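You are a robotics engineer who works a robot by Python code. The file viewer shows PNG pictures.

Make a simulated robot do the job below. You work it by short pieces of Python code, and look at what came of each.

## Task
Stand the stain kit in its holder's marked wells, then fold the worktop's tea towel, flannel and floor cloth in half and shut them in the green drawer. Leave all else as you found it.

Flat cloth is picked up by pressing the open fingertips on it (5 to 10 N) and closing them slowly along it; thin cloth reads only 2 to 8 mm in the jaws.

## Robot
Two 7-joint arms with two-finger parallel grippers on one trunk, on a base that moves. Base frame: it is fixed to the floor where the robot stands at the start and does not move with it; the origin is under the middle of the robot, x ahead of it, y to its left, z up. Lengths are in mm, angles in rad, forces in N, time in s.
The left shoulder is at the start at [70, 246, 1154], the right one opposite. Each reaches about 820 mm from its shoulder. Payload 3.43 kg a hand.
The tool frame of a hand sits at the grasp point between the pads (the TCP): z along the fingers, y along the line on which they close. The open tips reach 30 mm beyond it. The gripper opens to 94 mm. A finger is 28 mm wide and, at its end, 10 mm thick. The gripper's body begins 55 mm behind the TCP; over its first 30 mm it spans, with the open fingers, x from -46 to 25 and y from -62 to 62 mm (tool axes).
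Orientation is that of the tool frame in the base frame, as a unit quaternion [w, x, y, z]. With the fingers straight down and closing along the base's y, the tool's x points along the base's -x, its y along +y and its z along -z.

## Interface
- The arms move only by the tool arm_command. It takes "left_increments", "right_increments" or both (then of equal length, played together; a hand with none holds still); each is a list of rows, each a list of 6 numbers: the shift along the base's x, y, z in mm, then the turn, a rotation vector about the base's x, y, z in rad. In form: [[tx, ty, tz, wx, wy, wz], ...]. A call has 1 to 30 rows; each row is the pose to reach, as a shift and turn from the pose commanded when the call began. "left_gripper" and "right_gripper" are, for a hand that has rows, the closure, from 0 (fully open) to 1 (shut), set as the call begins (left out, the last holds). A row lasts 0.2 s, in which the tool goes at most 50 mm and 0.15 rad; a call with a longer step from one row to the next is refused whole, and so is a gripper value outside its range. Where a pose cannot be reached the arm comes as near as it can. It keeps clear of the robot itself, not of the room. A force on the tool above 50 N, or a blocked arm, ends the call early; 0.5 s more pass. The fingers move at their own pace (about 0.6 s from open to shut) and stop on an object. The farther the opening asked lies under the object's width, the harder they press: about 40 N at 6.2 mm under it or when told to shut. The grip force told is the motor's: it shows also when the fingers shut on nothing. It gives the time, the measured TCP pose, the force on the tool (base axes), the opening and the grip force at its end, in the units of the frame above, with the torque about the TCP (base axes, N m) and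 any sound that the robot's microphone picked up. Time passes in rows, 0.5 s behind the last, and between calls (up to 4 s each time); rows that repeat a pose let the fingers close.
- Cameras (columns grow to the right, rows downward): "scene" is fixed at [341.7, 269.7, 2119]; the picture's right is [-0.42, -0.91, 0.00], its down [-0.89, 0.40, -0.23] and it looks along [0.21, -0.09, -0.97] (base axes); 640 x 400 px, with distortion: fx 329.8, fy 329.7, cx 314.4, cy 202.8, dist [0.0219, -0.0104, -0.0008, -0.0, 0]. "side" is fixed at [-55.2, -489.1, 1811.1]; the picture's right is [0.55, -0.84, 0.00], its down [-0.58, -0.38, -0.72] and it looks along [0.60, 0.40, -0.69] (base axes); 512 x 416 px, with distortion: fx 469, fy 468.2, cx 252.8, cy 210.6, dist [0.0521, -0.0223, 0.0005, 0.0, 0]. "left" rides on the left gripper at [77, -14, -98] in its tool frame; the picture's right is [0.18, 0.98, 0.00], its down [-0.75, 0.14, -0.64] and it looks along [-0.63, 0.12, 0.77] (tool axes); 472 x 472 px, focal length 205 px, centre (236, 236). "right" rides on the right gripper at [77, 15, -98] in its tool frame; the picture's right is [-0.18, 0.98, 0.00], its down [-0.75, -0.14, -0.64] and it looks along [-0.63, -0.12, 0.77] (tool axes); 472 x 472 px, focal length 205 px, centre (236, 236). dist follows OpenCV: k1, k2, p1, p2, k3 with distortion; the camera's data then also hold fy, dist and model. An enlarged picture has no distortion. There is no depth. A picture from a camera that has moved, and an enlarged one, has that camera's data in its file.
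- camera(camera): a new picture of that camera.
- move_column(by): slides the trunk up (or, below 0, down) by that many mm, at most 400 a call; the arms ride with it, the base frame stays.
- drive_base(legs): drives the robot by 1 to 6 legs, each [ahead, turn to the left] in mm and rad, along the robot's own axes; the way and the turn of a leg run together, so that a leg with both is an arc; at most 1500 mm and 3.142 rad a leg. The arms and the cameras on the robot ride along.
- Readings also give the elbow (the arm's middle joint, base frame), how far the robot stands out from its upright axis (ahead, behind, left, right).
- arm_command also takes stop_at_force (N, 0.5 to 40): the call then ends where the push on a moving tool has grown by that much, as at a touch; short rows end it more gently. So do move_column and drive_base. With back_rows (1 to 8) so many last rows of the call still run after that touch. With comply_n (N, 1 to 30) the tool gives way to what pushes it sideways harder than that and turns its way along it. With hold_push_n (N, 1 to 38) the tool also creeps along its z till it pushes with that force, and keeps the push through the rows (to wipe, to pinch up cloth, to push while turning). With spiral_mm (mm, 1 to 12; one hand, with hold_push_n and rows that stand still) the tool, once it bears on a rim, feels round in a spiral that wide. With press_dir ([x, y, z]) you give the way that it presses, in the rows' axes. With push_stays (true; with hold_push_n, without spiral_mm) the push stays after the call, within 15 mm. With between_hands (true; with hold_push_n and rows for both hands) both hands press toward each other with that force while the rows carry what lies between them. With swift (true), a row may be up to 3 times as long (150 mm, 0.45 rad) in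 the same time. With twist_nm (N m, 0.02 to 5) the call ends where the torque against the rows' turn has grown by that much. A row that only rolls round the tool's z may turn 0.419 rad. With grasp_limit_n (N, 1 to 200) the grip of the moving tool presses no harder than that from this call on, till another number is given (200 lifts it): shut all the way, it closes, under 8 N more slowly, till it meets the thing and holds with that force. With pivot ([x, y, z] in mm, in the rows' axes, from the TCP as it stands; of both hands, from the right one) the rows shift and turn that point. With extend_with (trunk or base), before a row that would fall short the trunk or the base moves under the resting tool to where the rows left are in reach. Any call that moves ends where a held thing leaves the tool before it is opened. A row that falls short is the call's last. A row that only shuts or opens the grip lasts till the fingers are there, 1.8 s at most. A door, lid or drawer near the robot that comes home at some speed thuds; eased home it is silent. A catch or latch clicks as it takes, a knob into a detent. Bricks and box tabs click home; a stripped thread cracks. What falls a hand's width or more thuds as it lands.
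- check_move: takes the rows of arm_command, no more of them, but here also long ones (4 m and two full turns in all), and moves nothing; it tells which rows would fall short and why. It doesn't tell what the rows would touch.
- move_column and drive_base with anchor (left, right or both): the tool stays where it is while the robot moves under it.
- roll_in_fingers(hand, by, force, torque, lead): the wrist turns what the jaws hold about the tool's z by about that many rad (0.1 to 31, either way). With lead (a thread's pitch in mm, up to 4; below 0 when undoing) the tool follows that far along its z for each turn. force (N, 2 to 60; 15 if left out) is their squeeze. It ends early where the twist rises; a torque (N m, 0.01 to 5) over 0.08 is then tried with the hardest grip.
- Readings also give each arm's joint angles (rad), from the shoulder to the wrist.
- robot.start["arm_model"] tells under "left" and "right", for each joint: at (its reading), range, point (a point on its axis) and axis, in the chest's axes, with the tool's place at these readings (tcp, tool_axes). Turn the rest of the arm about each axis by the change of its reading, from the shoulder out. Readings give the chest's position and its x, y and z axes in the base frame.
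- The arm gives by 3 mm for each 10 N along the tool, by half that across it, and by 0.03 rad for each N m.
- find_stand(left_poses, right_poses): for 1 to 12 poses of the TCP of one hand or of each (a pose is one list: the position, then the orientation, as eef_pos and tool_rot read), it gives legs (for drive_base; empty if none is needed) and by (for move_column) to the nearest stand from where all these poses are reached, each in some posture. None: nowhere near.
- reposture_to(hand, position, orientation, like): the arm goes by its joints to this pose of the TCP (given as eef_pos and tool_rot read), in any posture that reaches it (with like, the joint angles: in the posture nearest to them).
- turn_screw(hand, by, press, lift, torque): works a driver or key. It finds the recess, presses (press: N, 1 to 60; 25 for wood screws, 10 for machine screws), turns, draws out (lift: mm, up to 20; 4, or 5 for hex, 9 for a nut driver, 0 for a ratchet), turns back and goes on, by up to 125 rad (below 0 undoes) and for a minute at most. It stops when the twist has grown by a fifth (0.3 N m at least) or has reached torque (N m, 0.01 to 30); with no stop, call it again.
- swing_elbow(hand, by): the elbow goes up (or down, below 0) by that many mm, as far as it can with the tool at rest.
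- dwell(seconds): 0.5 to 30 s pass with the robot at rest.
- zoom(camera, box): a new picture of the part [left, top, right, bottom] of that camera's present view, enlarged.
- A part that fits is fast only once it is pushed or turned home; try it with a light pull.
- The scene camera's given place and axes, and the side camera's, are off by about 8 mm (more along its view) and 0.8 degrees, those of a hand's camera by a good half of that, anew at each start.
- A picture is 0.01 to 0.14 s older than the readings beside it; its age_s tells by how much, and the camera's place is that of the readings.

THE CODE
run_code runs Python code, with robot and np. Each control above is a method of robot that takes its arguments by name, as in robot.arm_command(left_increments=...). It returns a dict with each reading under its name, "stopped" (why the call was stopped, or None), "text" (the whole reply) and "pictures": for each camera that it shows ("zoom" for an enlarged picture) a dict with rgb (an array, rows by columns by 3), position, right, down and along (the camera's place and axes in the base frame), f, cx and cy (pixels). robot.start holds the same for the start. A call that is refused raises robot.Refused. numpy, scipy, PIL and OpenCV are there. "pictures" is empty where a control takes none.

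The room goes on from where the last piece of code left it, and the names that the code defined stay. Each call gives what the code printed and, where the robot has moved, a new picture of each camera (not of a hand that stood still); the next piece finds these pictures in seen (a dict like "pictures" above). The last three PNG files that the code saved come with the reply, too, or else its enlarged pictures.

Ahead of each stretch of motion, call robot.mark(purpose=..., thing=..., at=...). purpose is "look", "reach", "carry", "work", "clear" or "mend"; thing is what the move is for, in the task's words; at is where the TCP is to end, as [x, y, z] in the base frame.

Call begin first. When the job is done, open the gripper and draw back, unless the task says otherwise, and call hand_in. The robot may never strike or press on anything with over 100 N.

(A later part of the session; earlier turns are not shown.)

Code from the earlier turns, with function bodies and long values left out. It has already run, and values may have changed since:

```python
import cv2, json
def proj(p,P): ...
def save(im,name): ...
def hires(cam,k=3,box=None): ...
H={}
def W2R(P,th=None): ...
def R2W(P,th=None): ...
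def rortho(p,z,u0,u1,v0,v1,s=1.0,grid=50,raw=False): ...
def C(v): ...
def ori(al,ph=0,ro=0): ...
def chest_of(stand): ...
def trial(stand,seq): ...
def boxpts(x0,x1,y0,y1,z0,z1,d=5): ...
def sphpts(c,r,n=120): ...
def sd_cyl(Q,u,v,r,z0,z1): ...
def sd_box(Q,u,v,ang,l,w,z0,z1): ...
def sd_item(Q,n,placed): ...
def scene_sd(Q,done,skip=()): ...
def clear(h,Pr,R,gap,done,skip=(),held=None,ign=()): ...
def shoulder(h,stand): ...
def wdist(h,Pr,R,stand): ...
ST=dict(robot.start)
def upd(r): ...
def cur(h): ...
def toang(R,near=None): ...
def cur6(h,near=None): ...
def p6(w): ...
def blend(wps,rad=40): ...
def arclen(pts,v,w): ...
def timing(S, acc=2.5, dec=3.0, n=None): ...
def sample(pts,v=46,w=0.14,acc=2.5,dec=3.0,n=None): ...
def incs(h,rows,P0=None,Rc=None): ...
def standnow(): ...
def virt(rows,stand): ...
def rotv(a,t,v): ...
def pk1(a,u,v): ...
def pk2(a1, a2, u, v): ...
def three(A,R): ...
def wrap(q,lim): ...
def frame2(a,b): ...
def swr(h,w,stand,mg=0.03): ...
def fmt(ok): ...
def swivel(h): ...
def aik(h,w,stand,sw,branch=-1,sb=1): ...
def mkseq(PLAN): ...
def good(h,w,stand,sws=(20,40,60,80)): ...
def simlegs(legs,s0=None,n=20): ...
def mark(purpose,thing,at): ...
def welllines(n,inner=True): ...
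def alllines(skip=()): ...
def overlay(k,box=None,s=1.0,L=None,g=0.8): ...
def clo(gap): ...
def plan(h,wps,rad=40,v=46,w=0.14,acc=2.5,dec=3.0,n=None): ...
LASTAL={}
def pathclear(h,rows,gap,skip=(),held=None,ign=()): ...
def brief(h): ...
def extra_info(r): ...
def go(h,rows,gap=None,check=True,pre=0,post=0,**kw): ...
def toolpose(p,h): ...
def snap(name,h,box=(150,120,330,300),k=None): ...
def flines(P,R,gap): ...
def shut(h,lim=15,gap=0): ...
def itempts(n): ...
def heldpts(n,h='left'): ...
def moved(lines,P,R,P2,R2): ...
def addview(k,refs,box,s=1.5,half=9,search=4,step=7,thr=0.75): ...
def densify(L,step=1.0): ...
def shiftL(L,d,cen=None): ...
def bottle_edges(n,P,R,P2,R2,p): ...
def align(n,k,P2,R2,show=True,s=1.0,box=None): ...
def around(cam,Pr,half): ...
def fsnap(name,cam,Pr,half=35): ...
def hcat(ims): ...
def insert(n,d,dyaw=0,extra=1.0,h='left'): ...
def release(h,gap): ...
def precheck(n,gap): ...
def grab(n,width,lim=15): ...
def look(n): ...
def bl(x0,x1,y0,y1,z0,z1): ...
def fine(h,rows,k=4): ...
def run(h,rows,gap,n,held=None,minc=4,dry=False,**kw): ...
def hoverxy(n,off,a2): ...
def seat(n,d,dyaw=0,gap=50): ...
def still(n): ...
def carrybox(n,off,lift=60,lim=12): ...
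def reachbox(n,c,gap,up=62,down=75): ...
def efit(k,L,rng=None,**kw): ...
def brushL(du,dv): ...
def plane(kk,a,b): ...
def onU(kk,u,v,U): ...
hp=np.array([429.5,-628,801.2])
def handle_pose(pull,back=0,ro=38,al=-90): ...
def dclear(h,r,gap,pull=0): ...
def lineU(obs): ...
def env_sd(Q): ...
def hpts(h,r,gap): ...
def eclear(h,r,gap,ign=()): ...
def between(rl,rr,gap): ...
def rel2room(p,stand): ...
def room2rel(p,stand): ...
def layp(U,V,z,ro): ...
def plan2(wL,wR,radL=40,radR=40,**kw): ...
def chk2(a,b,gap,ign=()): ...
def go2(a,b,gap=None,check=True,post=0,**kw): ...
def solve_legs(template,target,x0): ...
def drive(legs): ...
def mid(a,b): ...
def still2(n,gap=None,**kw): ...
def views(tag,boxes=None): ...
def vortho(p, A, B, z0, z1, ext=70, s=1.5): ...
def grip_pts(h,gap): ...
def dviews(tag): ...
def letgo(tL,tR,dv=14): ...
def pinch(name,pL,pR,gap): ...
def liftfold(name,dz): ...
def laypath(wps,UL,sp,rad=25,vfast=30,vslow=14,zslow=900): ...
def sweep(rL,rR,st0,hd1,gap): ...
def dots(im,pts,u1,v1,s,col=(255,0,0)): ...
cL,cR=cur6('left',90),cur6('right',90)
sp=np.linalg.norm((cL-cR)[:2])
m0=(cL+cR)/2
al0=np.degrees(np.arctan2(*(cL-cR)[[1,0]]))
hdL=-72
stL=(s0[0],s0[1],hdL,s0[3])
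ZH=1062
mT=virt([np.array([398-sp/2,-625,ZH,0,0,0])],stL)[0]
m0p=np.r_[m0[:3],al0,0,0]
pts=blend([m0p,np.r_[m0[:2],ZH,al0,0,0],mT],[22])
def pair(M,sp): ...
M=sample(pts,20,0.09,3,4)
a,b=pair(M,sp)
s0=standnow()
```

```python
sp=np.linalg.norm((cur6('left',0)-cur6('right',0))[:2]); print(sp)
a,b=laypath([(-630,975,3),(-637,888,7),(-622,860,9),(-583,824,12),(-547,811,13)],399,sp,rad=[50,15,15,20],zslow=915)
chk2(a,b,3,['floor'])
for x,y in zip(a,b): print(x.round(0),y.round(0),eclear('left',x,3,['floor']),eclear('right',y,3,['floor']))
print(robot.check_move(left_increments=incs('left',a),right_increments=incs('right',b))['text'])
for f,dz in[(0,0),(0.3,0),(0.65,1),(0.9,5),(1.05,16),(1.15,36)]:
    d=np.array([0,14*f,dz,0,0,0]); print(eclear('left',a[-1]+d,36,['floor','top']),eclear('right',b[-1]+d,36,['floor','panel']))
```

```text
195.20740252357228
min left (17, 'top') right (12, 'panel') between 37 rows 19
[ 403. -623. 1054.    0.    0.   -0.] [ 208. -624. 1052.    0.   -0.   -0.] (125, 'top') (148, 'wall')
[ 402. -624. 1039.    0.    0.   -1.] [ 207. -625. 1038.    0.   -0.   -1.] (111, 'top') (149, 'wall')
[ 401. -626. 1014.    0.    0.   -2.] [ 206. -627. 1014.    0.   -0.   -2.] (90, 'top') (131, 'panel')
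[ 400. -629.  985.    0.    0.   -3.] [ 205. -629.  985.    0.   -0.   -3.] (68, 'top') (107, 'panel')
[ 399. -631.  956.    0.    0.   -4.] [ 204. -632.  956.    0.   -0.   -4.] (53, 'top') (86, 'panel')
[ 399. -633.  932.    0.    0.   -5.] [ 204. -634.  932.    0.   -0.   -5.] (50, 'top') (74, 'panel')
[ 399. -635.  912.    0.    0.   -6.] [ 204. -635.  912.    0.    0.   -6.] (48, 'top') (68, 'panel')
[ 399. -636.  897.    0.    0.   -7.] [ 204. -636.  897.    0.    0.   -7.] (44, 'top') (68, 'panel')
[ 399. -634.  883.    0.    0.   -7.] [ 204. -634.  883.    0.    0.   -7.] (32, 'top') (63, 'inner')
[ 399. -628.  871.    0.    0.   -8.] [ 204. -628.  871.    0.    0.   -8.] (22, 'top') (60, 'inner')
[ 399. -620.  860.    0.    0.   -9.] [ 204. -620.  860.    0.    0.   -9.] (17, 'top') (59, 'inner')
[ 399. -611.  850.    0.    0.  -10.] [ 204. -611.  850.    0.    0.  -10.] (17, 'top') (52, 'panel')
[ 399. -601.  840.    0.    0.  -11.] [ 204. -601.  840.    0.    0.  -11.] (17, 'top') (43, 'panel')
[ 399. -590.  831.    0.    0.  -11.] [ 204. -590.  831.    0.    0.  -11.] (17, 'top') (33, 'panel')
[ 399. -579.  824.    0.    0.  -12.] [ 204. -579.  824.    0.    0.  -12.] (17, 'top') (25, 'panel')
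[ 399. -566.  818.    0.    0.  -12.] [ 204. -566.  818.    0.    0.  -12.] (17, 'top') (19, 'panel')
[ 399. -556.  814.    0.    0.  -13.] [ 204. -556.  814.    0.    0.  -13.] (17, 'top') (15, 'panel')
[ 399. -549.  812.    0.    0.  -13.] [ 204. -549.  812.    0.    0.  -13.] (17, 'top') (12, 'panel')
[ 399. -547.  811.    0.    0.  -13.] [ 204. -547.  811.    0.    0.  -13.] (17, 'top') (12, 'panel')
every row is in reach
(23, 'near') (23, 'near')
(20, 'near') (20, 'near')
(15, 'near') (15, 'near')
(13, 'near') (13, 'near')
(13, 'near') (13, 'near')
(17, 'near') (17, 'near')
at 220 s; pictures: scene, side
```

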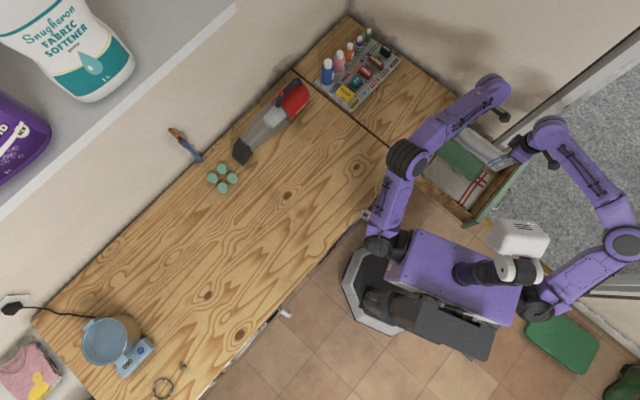

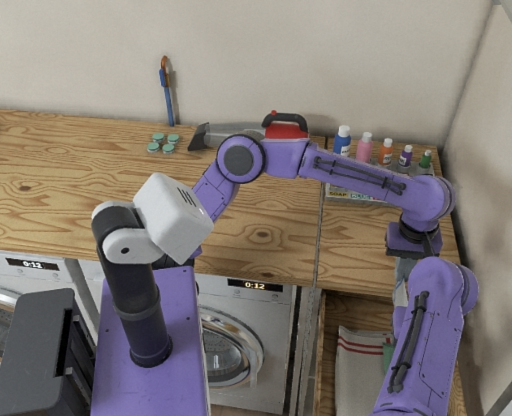

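```python
mark('carry','floor cloth',mid(a[-1],b[-1])); go2(a,b); dviews('f6')
```

```text
left t=224.3 pose [ 398.6 -547.7  811.3   -0.     0.2  -12.8] F [-0.8 -1.2  0.4] T [0.18 0.06 0.  ] gap 2.5 grip 24.4 sw 19 q [ 2.51  0.18  0.33  2.05 -0.7  -0.48  2.24] zc 1040.8 stopped None
right t=224.3 pose [ 203.5 -547.1  810.5    0.1    0.2  -12.8] F [ 1.1 -0.7 -0.8] T [ 0.04  0.1  -0.02] gap 2.5 grip 24.2 sw 44 q [ 2.21  0.19  0.89  2.02 -1.09 -1.11  0.66] zc 1040.8 stopped None
  >> left joints allow a turn about the tool's z of: [5.76, -1.92]
  >> right joints allow a turn about the tool's z of: [2.793, -3.84]
at 224 s; pictures: scene, right, left, side, a1.png, b1.png
```

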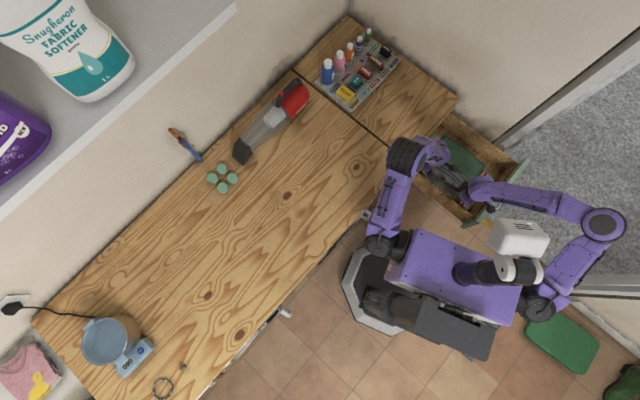

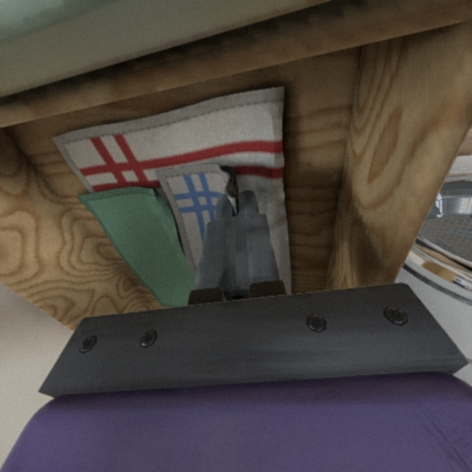

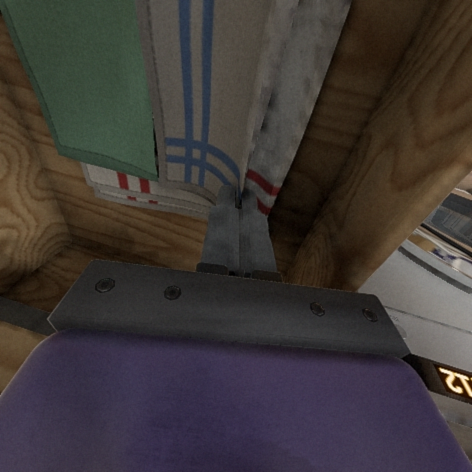

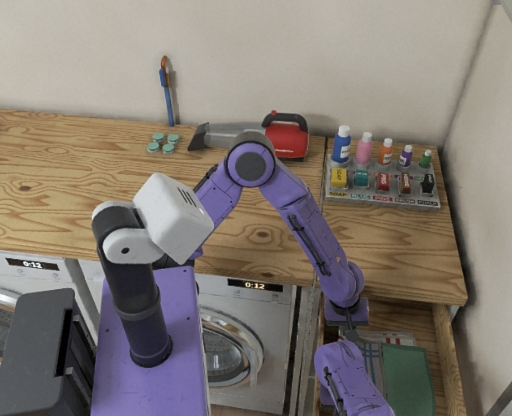

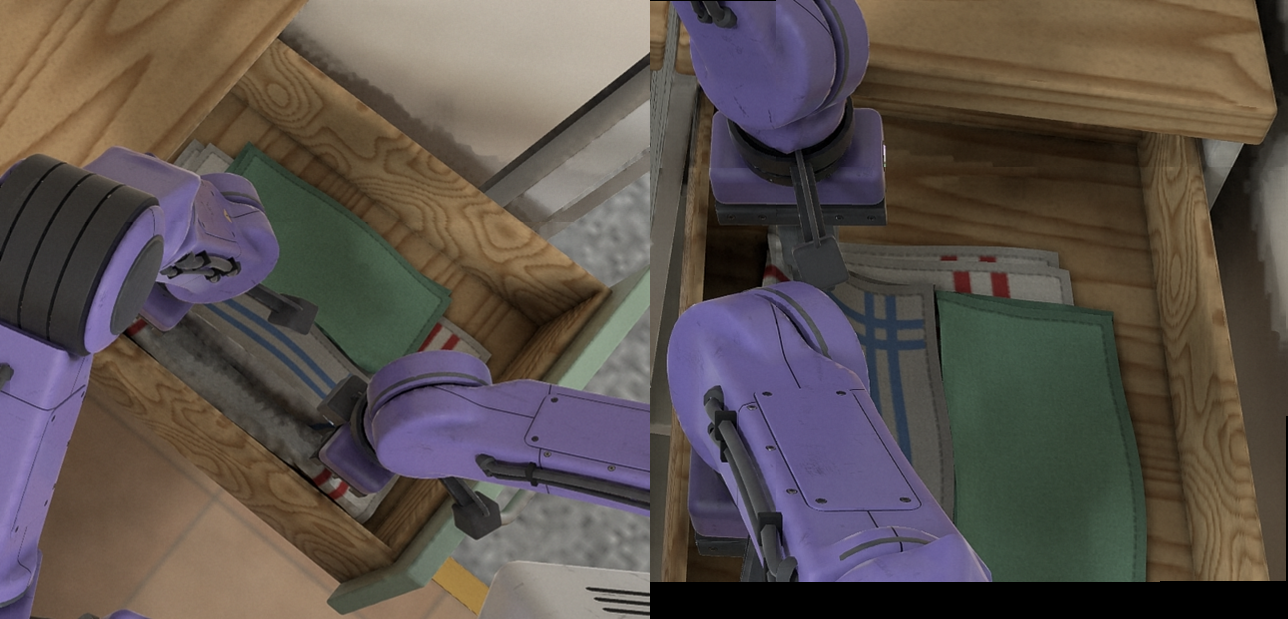

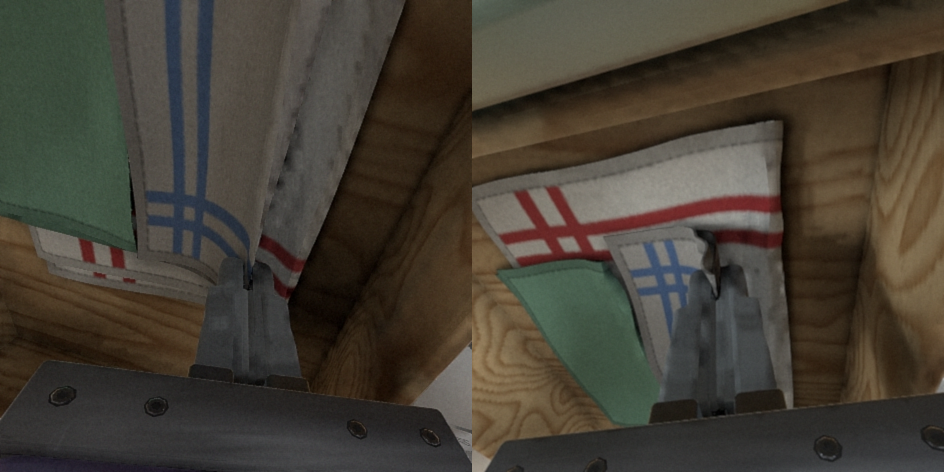

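```python
cL,cR=cur6('left',0),cur6('right',0); s0=standnow()
rel=[np.array([0,14*f,dz,0,0,0]) for f,dz in[(0.3,0),(0.65,1),(0.9,5),(1.05,16),(1.15,36)]]
oL=[cL+d for d in rel]; oR=[cR+d for d in rel]
tL=np.array([430,-400,1000,10,0,0.])
HB=handle_pose(360,60); print(HB,handle_pose(360,0))
ptsL=blend([oL[-1],oL[-1]+[0,2,110,0,0,6],tL],60)
ptsR=blend([oR[-1],oR[-1]+[-5,-3,105,-3,0,7],[40,-610,945,-72,0,27],HB],[60,60])
n=max(len(sample(p,42,0.13,0.5,3)) for p in (ptsL,ptsR)); nL=len(sample(ptsL,36,0.12,0.5,4))
A=sample(ptsL,36,0.12,0.5,4); A=np.vstack([oL,A,np.repeat(A[-1:],n-len(A),0)]); B=np.vstack([oR,sample(ptsR,42,0.13,0.5,3,n)])
chk2(A,B,36,['floor'])
for x,y in zip(A,B): print(x.round(0),y.round(0),eclear('left',x,36,['floor']),eclear('right',y,36,['floor']),between(x,y,36),fmt(swr('right',y,s0)))
print(robot.check_move(left_increments=incs('left',A),right_increments=incs('right',B))['text'])
B2=np.vstack([B[::1],[handle_pose(360,0),handle_pose(270,0),handle_pose(180,0),handle_pose(90,0),handle_pose(0,0),handle_pose(0,70)]])
A2=np.vstack([A,np.repeat(A[-1:],6,0)])
print(len(B2),robot.check_move(left_increments=incs('left',A2),right_increments=incs('right',B2))['text'])
```

```text
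[  23.94 -628.    859.51  -90.      0.     38.  ] [  60.88 -628.    812.23  -90.      0.     38.  ]
min left (14, 'near') right (11, 'panel') between 37 rows 22
[ 399. -544.  811.   -0.    0.  -13.] [ 204. -543.  810.    0.    0.  -13.] (18, 'top') (11, 'panel') 37 0..130
[ 399. -539.  812.   -0.    0.  -13.] [ 204. -538.  812.    0.    0.  -13.] (16, 'near') (12, 'panel') 37 0..130
[ 399. -535.  816.   -0.    0.  -13.] [ 204. -535.  816.    0.    0.  -13.] (14, 'near') (13, 'near') 37 0..120
[ 399. -533.  827.   -0.    0.  -13.] [ 204. -532.  826.    0.    0.  -13.] (14, 'near') (13, 'near') 37 0..120
[ 399. -532.  847.   -0.    0.  -13.] [ 204. -531.  846.    0.    0.  -13.] (18, 'top') (17, 'near') 37 0..120
[ 399. -531.  874.   -0.    0.  -11.] [ 202. -532.  878.   -1.    0.  -11.] (24, 'top') (29, 'near') 39 -10..110
[ 399. -530.  909.    0.    0.   -9.] [ 197. -535.  918.   -3.    0.   -7.] (48, 'top') (60, 'near') 44 0..110
[ 401. -519.  942.    1.    0.   -7.] [ 183. -541.  938.   -9.    0.   -3.] (48, 'top') (57, 'panel') 56 0..110
[ 407. -496.  966.    3.    0.   -5.] [ 169. -548.  946.  -16.    0.    0.] (50, 'top') (51, 'panel') 84 0..110
[ 414. -464.  979.    5.    0.   -3.] [ 154. -555.  949.  -22.    0.    3.] (53, 'top') (46, 'panel') 115 0..110
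[ 421. -436.  988.    7.    0.   -2.] [ 139. -563.  949.  -29.    0.    6.] (57, 'top') (44, 'panel') 153 0..110
[ 426. -416.  995.    9.    0.   -1.] [ 124. -570.  948.  -35.    0.   10.] (60, 'top') (42, 'panel') 190 0..120
[ 429. -404.  999.   10.    0.   -0.] [ 109. -577.  948.  -42.    0.   13.] (63, 'top') (40, 'panel') 223 0..120
[ 430. -400. 1000.   10.    0.    0.] [  94. -584.  947.  -49.    0.   16.] (64, 'top') (41, 'panel') 249 0..120
[ 430. -400. 1000.   10.    0.    0.] [  79. -591.  945.  -55.    0.   19.] (64, 'top') (45, 'panel') 272 -20..120
[ 430. -400. 1000.   10.    0.    0.] [  65. -598.  941.  -62.    0.   22.] (64, 'top') (48, 'panel') 294 -20..120
[ 430. -400. 1000.   10.    0.    0.] [  53. -605.  933.  -68.    0.   25.] (64, 'top') (46, 'panel') 311 -20..110
[ 430. -400. 1000.   10.    0.    0.] [  42. -612.  920.  -74.    0.   29.] (64, 'top') (41, 'panel') 329 -20..110
[ 430. -400. 1000.   10.    0.    0.] [  33. -619.  901.  -81.    0.   32.] (64, 'top') (35, 'panel') 347 -20..100
[ 430. -400. 1000.   10.    0.    0.] [  28. -624.  879.  -86.    0.   36.] (64, 'top') (35, 'panel') 362 -20..100
[ 430. -400. 1000.   10.    0.    0.] [  25. -627.  864.  -89.    0.   37.] (64, 'top') (38, 'panel') 369 -30..90
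[ 430. -400. 1000.   10.    0.    0.] [  24. -628.  860.  -90.    0.   38.] (64, 'top') (40, 'bar') 371 -30..90
every row is in reach
28 every row is in reach
at 224 s; pictures: scene, side
```

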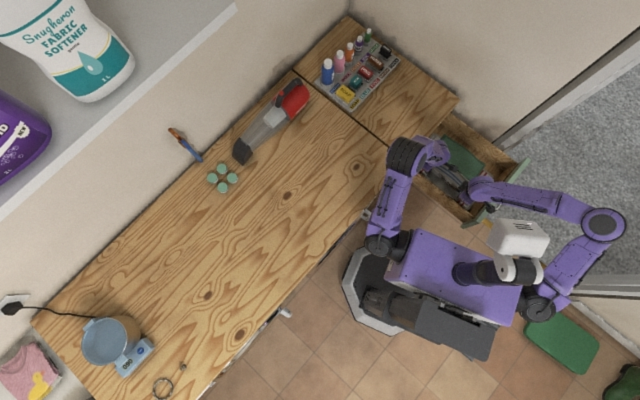

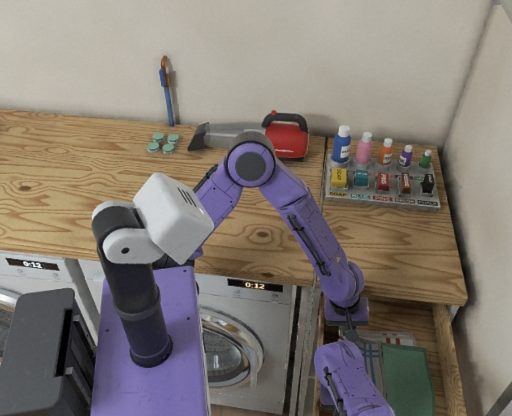

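```python
tR=np.array([135,-562,950,-30,0,6.])
ptsR=blend([oR[-1],oR[-1]+[-3,-3,103,-2,0,7],tR],50)
n=max(len(sample(ptsR,38,0.13,0.5,3)),len(sample(ptsL,38,0.12,0.5,3)))
A=np.vstack([oL,sample(ptsL,38,0.12,0.5,3,n)]); B=np.vstack([oR,sample(ptsR,38,0.13,0.5,3,n)])
chk2(A,B,36,['floor'])
mark('clear','floor cloth',mid(tL,tR)); go2(A,B,gap=36); dviews('f7')
```

```text
min left (14, 'near') right (11, 'panel') between 37 rows 13
left t=227.5 pose [ 430.4 -399.4  999.7   10.    -0.2   -0.5] F [ 0.1 -0.4  0.3] T [ 0.03  0.03 -0.01] gap 36.5 grip 0.1 sw 64 q [ 2.97  1.03  0.61  2.3  -0.36 -1.78  2.9 ] zc 1041.1 stopped None
right t=227.5 pose [ 135.  -562.1  950.3  -30.    -0.1    6. ] F [ 0.4 -0.1 -0.7] T [0.   0.04 0.02] gap 35.5 grip 0.1 sw 51 q [ 2.47  0.58  0.91  2.   -0.4  -1.44  0.72] zc 1041.1 stopped None
  >> left joints allow a turn about the tool's z of: [6.283, 0.0]
  >> right joints allow a turn about the tool's z of: [3.142, -4.887]
at 227 s; pictures: scene, right, left, side, a1.png, b1.png
```

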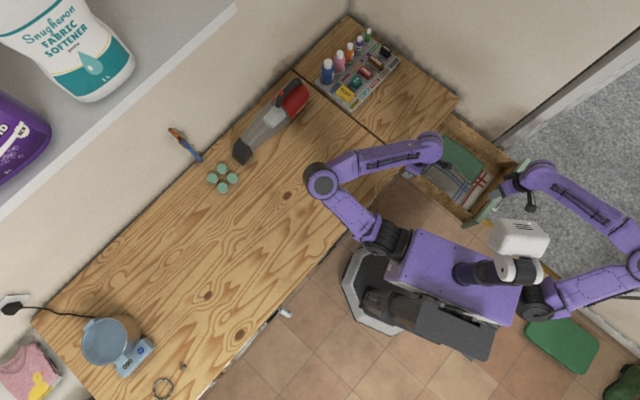

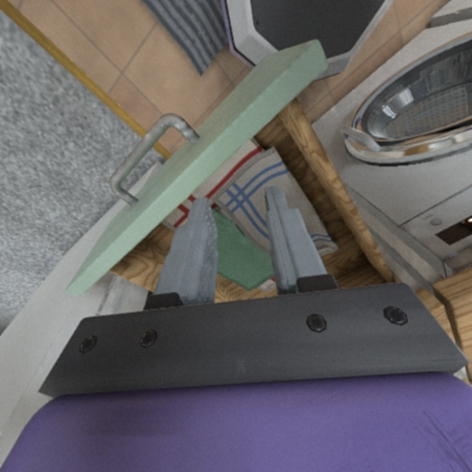

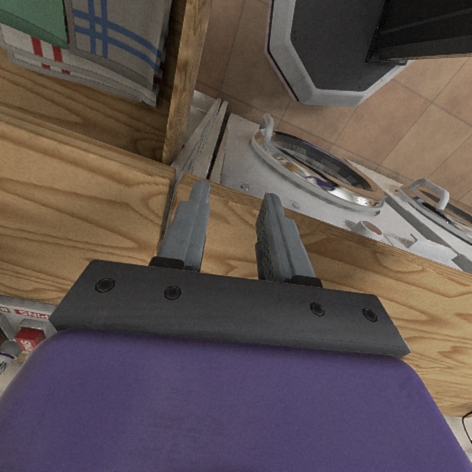

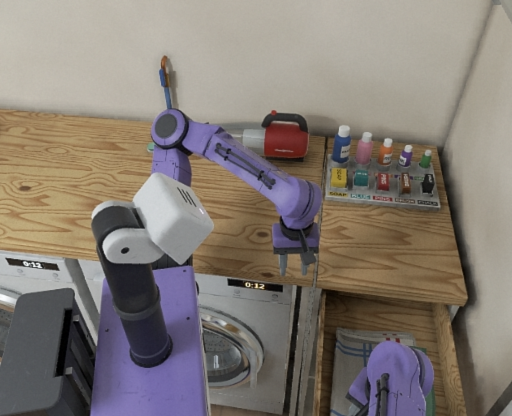

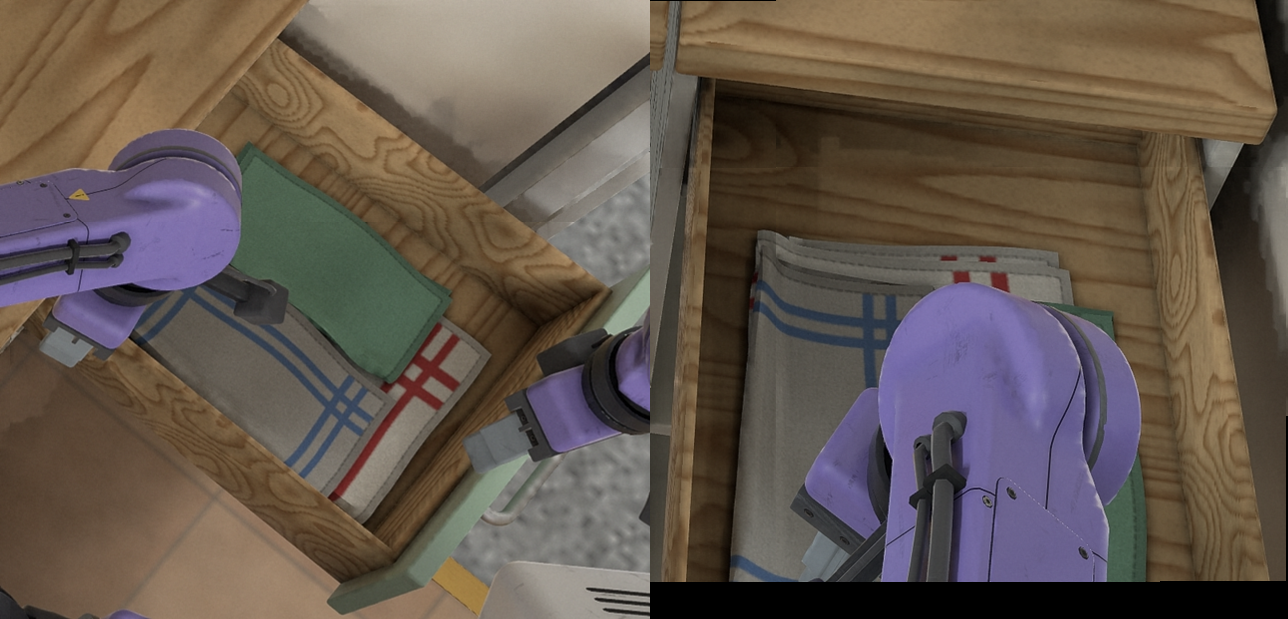

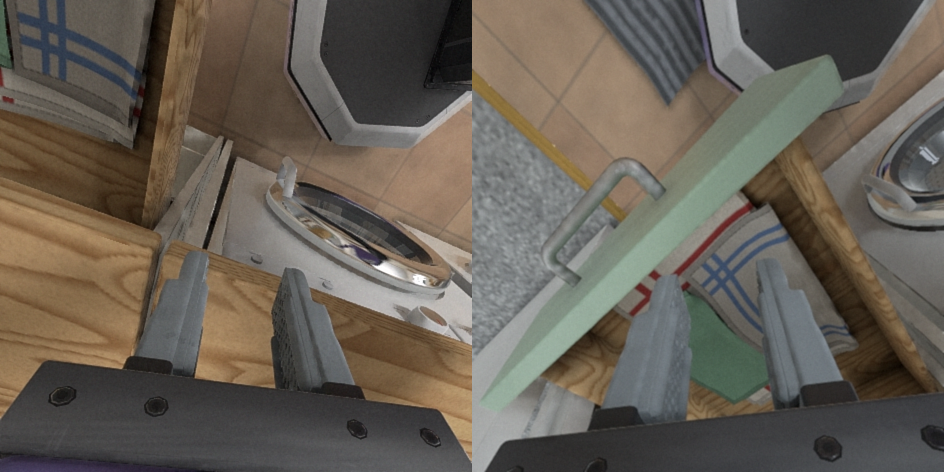

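```python
p=C('f7r'); im=np.ascontiguousarray(p['rgb']).copy()
pts=np.array([hp+[-360,dv,0] for dv in (-45,-20,0,20,45)]+[[104,-798,872],[104,-458,872],[122,-458,872],[122,-798,872]])
for u,v in proj(p,R2W(pts)): cv2.circle(im,(int(round(u)),int(round(v))),2,(255,0,0),-1)
save(cv2.resize(im,None,fx=2,fy=2,interpolation=cv2.INTER_CUBIC),'a1.png')
save(hcat([rortho(C('f7'),752,110,500,-790,-470,s=1.8),rortho(C('f7s'),752,110,500,-790,-470,s=1.8)]),'b1.png')
G=handle_pose(360,0)
rows=plan('right',[[35,-615,940,-76,0,29],handle_pose(360,62),G],rad=[55,25],v=40,w=0.135,acc=2.5,dec=5)
for y in rows: print(y.round(0),eclear('right',y,30),{k:round(v) for k,v in dclear('right',y,30,360).items()})
print(robot.check_move(right_increments=incs('right',rows))['text'])
```

```text
[ 132. -564.  950.  -31.   -0.    7.] (45, 'panel') {'front': 45, 'top': 300, 'bar': 115, 'wall': 189}
[ 123. -569.  949.  -36.   -0.    9.] (44, 'panel') {'front': 44, 'top': 310, 'bar': 111, 'wall': 179}
[ 109. -576.  948.  -42.   -0.   12.] (41, 'panel') {'front': 41, 'top': 324, 'bar': 107, 'wall': 166}
[  94. -584.  946.  -49.   -0.   16.] (41, 'panel') {'front': 41, 'top': 336, 'bar': 103, 'wall': 154}
[  79. -592.  944.  -56.   -0.   19.] (45, 'panel') {'front': 45, 'top': 349, 'bar': 101, 'wall': 145}
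[  64. -600.  941.  -63.   -0.   22.] (48, 'panel') {'front': 48, 'top': 362, 'bar': 97, 'wall': 139}
[  50. -608.  935.  -70.   -0.   26.] (49, 'panel') {'front': 49, 'top': 375, 'bar': 91, 'wall': 135}
[  38. -615.  923.  -77.   -0.   30.] (46, 'panel') {'front': 46, 'top': 386, 'bar': 83, 'wall': 135}
[  29. -622.  899.  -83.    0.   34.] (40, 'panel') {'front': 40, 'top': 395, 'bar': 65, 'wall': 137}
[  27. -627.  865.  -89.    0.   37.] (39, 'panel') {'front': 39, 'top': 398, 'bar': 39, 'wall': 142}
[  39. -628.  840.  -90.    0.   38.] (18, 'bar') {'front': 27, 'top': 386, 'bar': 18, 'wall': 143}
[  51. -628.  825.  -90.    0.   38.] (7, 'bar') {'front': 15, 'top': 374, 'bar': 7, 'wall': 143}
[  58. -628.  815.  -90.    0.   38.] (7, 'bar') {'front': 7, 'top': 366, 'bar': 7, 'wall': 143}
[  61. -628.  812.  -90.    0.   38.] (5, 'panel') {'front': 5, 'top': 364, 'bar': 7, 'wall': 143}
every row is in reach
at 227 s; pictures: scene, side, a1.png, b1.png
```

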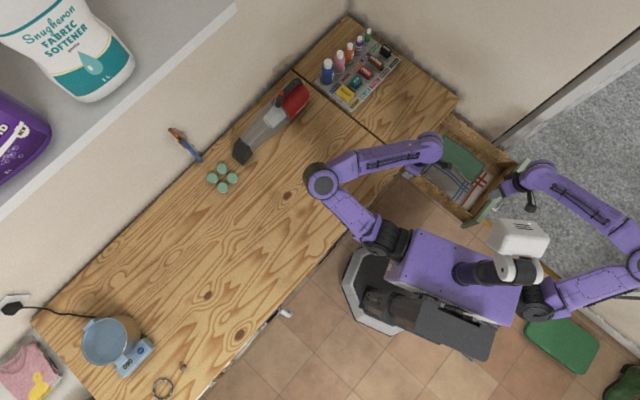

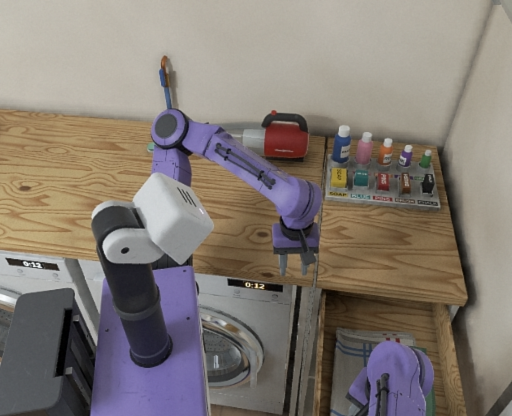

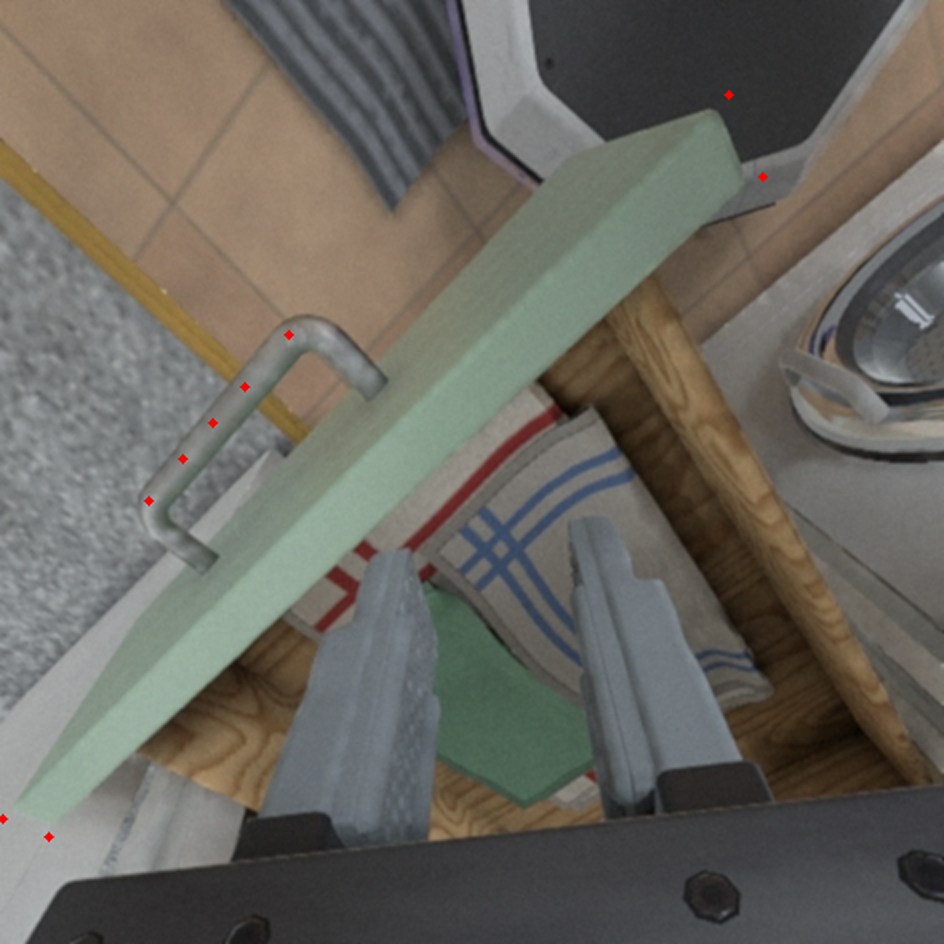

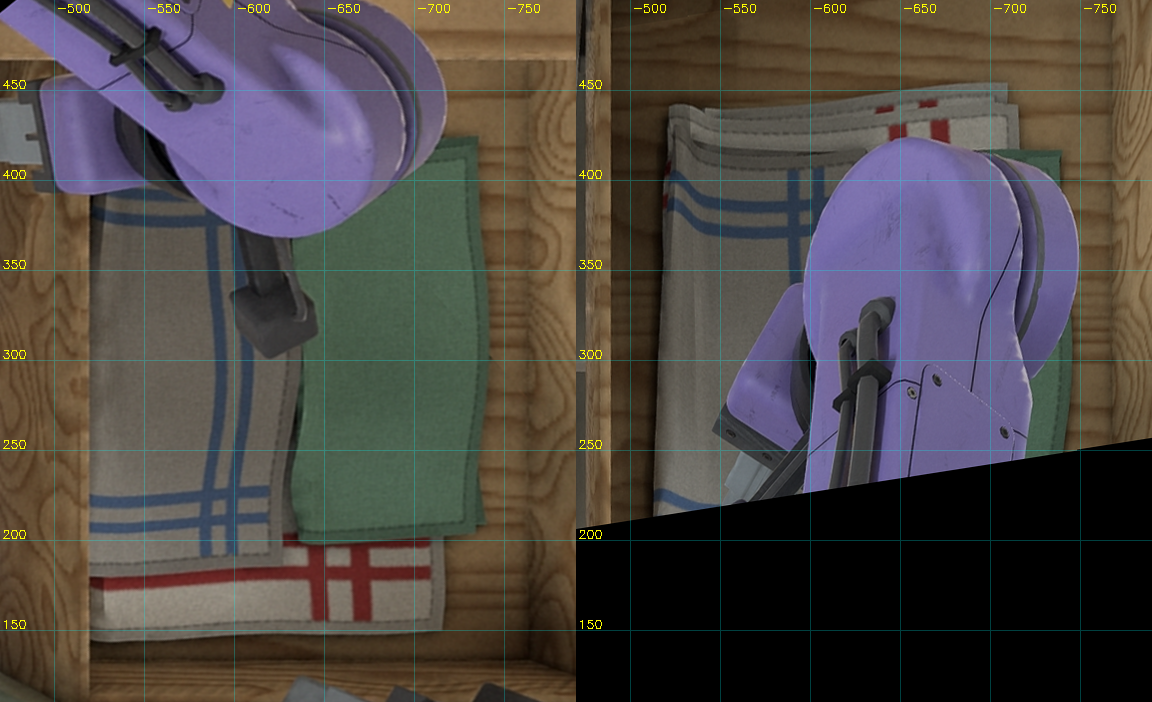

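```python
mark('reach','green drawer',G); go('right',rows,gap=30)
print(ST['right_force'])
H['g7r']=dict(robot.zoom(camera='right',box=[110,70,360,320])['pictures']['zoom'],cam='right')
if np.linalg.norm(ST['right_force'])<4 and ST['stopped'] is None: shut('right',200)
dviews('f8')
```

```text
right t=230.6 pose [  60.2 -627.9  812.2  -89.9   -0.1   37.9] F [-0.5 -0.4 -1.8] T [ 0.1  -0.15  0.04] gap 29.5 grip 0.1 sw 66 q [ 2.31  1.14  0.5   2.14 -0.85 -0.63  0.95] zc 1040.7 stopped None
  >> right joints allow a turn about the tool's z of: [3.665, -4.189]
[-0.3, -0.6, -1.8]
right t=231.2 pose [  61.1 -628.1  812.9  -89.7    0.2   38. ] F [ 2.  -0.7  0.3] T [ 0.04 -0.2   0.19] gap 11.6 grip 39.9 sw 66 q [ 2.31  1.14  0.5   2.14 -0.85 -0.62  0.95] zc 1040.8 stopped None
  >> left_mean force: [-0.13, -0.38, 0.21]
  >> right_mean force: [0.74, -0.3, -0.8]
  >> right joints allow a turn about the tool's z of: [3.665, -4.189]
at 231 s; pictures: scene, right, side, a1.png, b1.png
```

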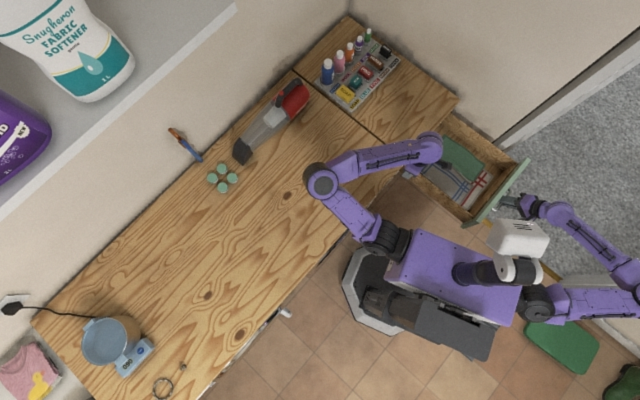

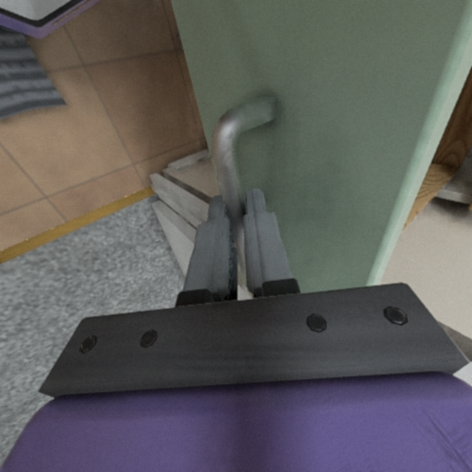

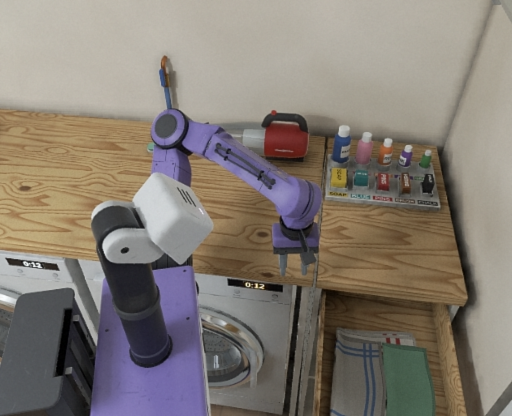

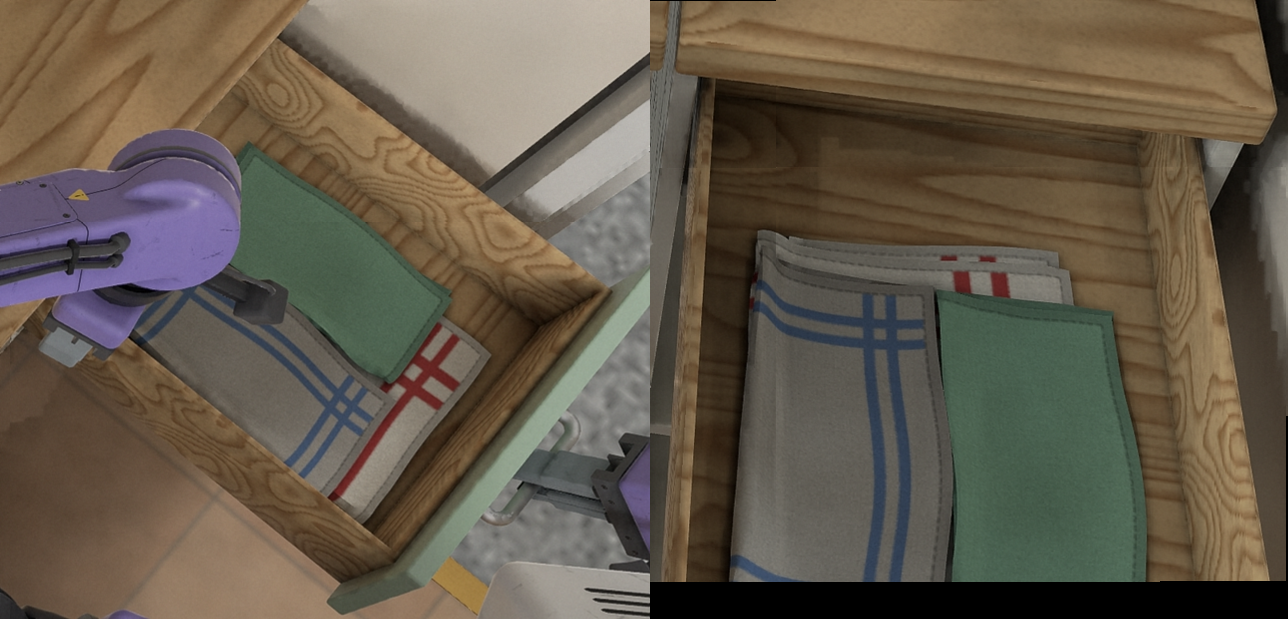

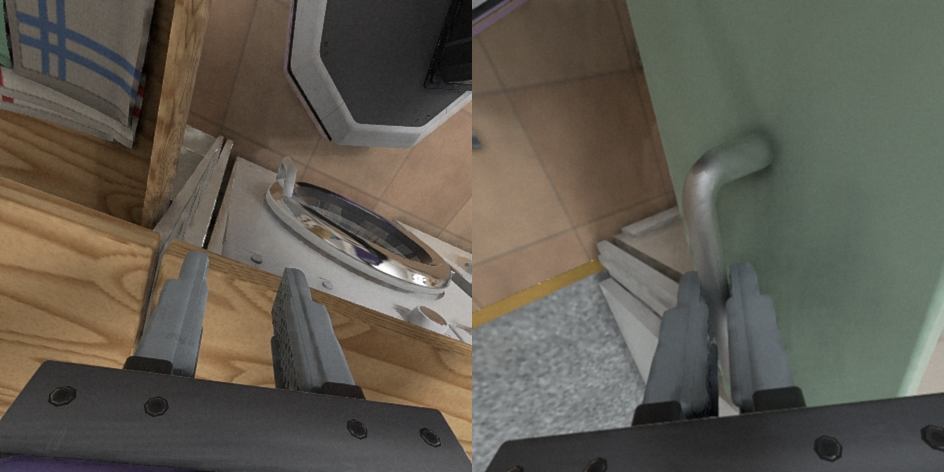

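```python
c=cur6('right',-90); cl=cur6('left',0)
end=c+[350,-0.6,0,0,0,0]
rows=plan('right',[end],v=28,acc=4,dec=6)
print(len(rows),rows[:,0].round(), between(cl,end+[12,0,0,0,0,0],36), dclear('right',end+[10,0,0,0,0,0],12,0))
mark('work','green drawer',c+[360,0,0,0,0,0])
r=go('right',rows,comply_n=8)
if r['stopped'] is None:
    c2=cur6('right',-90)
    r=go('right',[c2+[d,0,0,0,0,0] for d in np.arange(3,22,3.)],stop_at_force=9)
    print(r['text'][:600])
```

```text
18 [ 65.  75.  92. 115. 142. 169. 196. 223. 250. 277. 304. 331. 355. 375. 391. 402. 409. 411.] 116 {'front': np.float64(11.69945498563078), 'top': np.float64(10.69945498563078), 'bar': np.float64(-1.614572036390257), 'wall': np.float64(142.3439703071573)}
right t=235.4 pose [ 415.3 -627.7  812.6  -89.5   -0.1   37.9] F [ 8.7 -1.9 -1.7] T [ 0.17 -0.11  0.42] gap 11.8 grip 40.1 sw 47 q [ 1.89 -0.04  0.88  1.28 -0.53 -0.49  1.22] zc 1040.7 stopped None
  >> right joints allow a turn about the tool's z of: [2.618, -4.712]
right t=237.2 pose [ 421.4 -627.7  812.7  -89.3    0.1   37.6] F [-4.9  1.3 -2.3] T [ 0.14 -0.12  0.21] gap 11.8 grip 40.5 sw 47 q [ 1.88 -0.07  0.88  1.23 -0.51 -0.52  1.22] zc 1040.7 stopped stopped in row 7 (right hand): the force on the tool changed by as much as was asked; the commanded pose now lies on the row's line, as far along as the tool got
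  >> right joints allow a turn about the tool's z of: [2.443, -4.712]
  >> stopped in row 7 (right hand): the force on the tool changed by as much as was asked; the commanded pose now lies on the row's line, as far along as the tool got
t: 237.2
left_eef_pos: [555.1, -188.7, 1000.1]
left_tool_rot: [0.0, -0.294, 0.956, -0.005]
left_force: [-0.1, -0.2, 0.0]
left_wrist_torque: [0.02, -0.01, -0.01]
left_finger_gap: 36.5
left_grasp_force: 0.0
left_joint angles: [2.971, 1.023, 0.613, 2.297, -0.358, -1.784, 2.896]
left_elbow: [590.0, 147.0, 1200.0]
right_eef_pos: [641.0, -400.9, 812.7]
right_tool_rot: [0.174, 0.51, 0.798, 0.271]
right_force: [-5.0, -0.8, -2.3]
right_wrist_torque: [0.14, -0.12, 0.21]
right_finger_gap: 11.8
right_grasp_force: 40.5
right_joint angles: [1.881, -0.07, 0.883, 1.232, -0.511, -0.515, 1.218]
right_elbow: [23
at 237 s; pictures: scene, right, side
```

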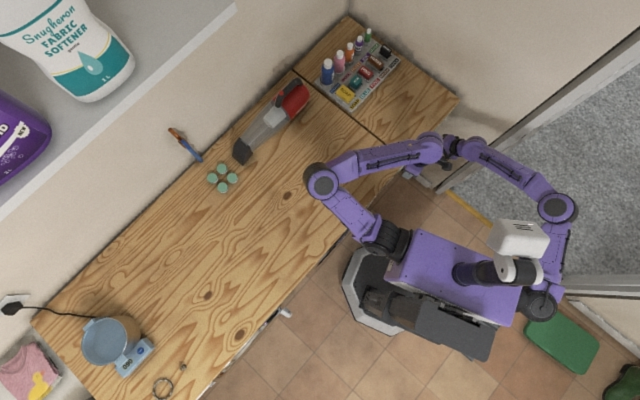

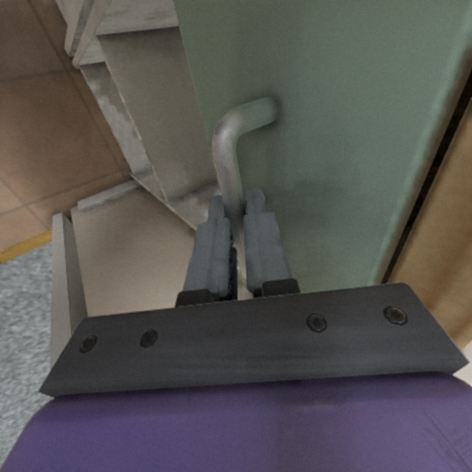

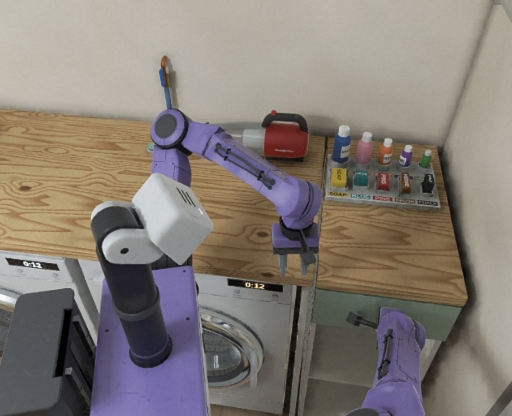

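```python
c=cur6('right',-90); zt=W2R(ori(*c[3:])[:,2])
back=c.copy(); back[:3]-=zt*70
tR=np.array([235,-600,935,-85,0,28.]); tL=np.array([435,-392,1065,10,0,0.])
B=plan('right',[back,tR],rad=35,v=36,acc=4,dec=4); A=plan('left',[tL],v=36,acc=4,dec=4,n=len(B))
B=np.vstack([c,B]); A=np.vstack([cur6('left',0),A])
PULL=0
for x,y in zip(A,B): print(y.round(0),eclear('right',y,30,['near','far','inner','floor']),eclear('left',x,94),between(x,y,94))
ia,ib=incs('left',A),incs('right',B); ia[0]=[0.]*6; ib[0]=[0.]*6
t=robot.check_move(left_increments=ia,right_increments=ib)['text']; print(t)
if 'every row is in reach' in t:
    mark('clear','green drawer',tR)
    r=upd(robot.arm_command(left_increments=ia,right_increments=ib,left_gripper=0.0,right_gripper=clo(30)))
    LASTAL['left'],LASTAL['right']=10,-85; brief('left');brief('right'); extra_info(r)
```

```text
[ 421. -628.  813.  -89.    0.   38.] (4, 'panel') (63, 'top') 96
[ 419. -628.  816.  -89.    0.   38.] (6, 'bar') (65, 'top') 97
[ 411. -628.  826.  -89.    0.   38.] (6, 'bar') (68, 'top') 98
[ 399. -628.  842.  -89.    0.   38.] (18, 'bar') (74, 'top') 102
[ 379. -627.  863.  -89.    0.   37.] (43, 'bar') (82, 'top') 112
[ 352. -623.  881.  -88.    0.   36.] (71, 'bar') (91, 'top') 130
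[ 323. -617.  894.  -88.    0.   34.] (99, 'bar') (100, 'top') 151
[ 293. -611.  908.  -87.    0.   32.] (128, 'bar') (109, 'top') 159
[ 268. -606.  920.  -86.    0.   30.] (154, 'bar') (117, 'top') 166
[ 249. -603.  928.  -85.    0.   29.] (168, 'wall') (123, 'top') 173
[ 239. -601.  933.  -85.    0.   28.] (171, 'wall') (126, 'top') 178
[ 235. -600.  935.  -85.    0.   28.] (173, 'wall') (127, 'top') 180
every row is in reach
left t=241.2 pose [ 435.  -394.4 1063.9    9.5   -0.1    0.1] F [ 0.1  0.1 -0.1] T [-0.01  0.01 -0.01] gap 93.8 grip 0.1 sw 67 q [ 2.97  1.02  0.76  2.17 -0.12 -2.05  3.  ] zc 1040.1 stopped None
right t=241.2 pose [ 235.8 -600.6  935.1  -85.6   -0.1   28.1] F [-0.  -0.8 -1.7] T [ 0.11 -0.04  0.06] gap 29.8 grip 0.0 sw 46 q [ 2.41  0.44  0.82  1.89 -0.44 -0.79  1.29] zc 1040.1 stopped None
  >> left joints allow a turn about the tool's z of: [6.283, 0.0]
  >> right joints allow a turn about the tool's z of: [2.793, -4.887]
at 241 s; pictures: scene, right, left, side
```

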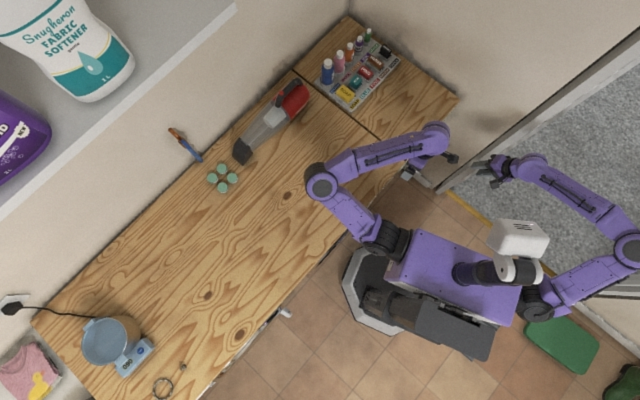

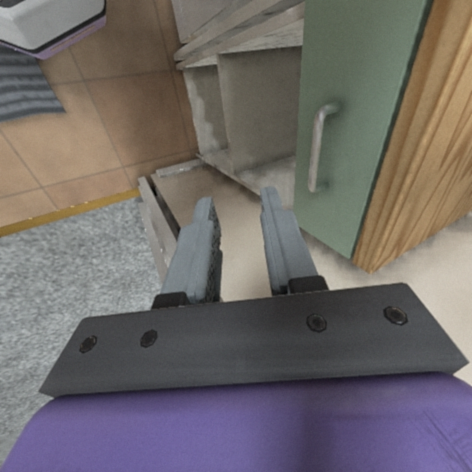

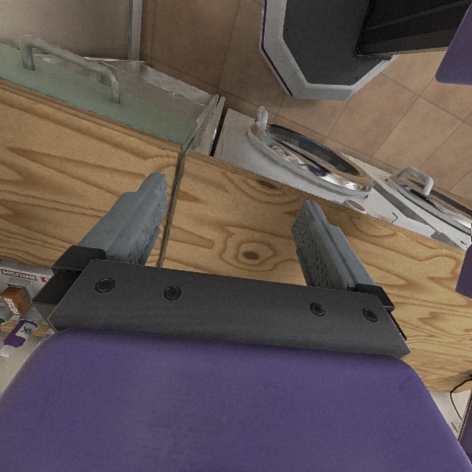

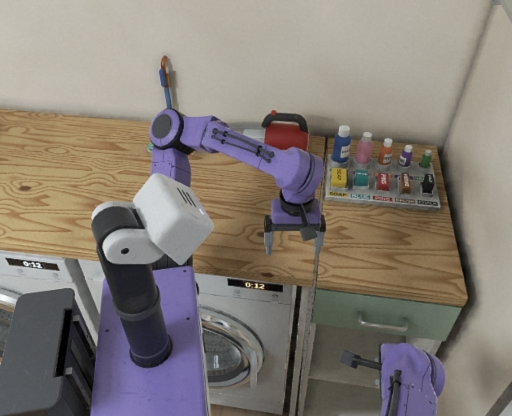

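```python
e=robot.camera(camera='scene')['pictures']['scene']; s=robot.camera(camera='side')['pictures']['side']
st0=robot.start['pictures']
save(np.vstack([hcat([st0['scene']['rgb'],e['rgb']]),np.pad(hcat([st0['side']['rgb'],s['rgb']]),((0,0),(0,256),(0,0)))]),'a1.png')
k=hires('side',6,[315,115,450,215]); 
z=dict(robot.zoom(camera='right',box=[220,40,420,280])['pictures']['zoom'],cam='right'); p=C(z); im=np.ascontiguousarray(p['rgb']).copy()
for u,v in proj(p,R2W(np.array([hp+[0,dv,0] for dv in (-45,-20,0,20,45)]))): cv2.circle(im,(int(round(u)),int(round(v))),2,(255,0,0),-1)
save(k['rgb'],'b1.png'); save(hcat([im,hires('side',4,[300,270,480,370])['rgb']]),'c1.png')
```

```text
at 241 s; pictures: a1.png, b1.png, c1.png
```

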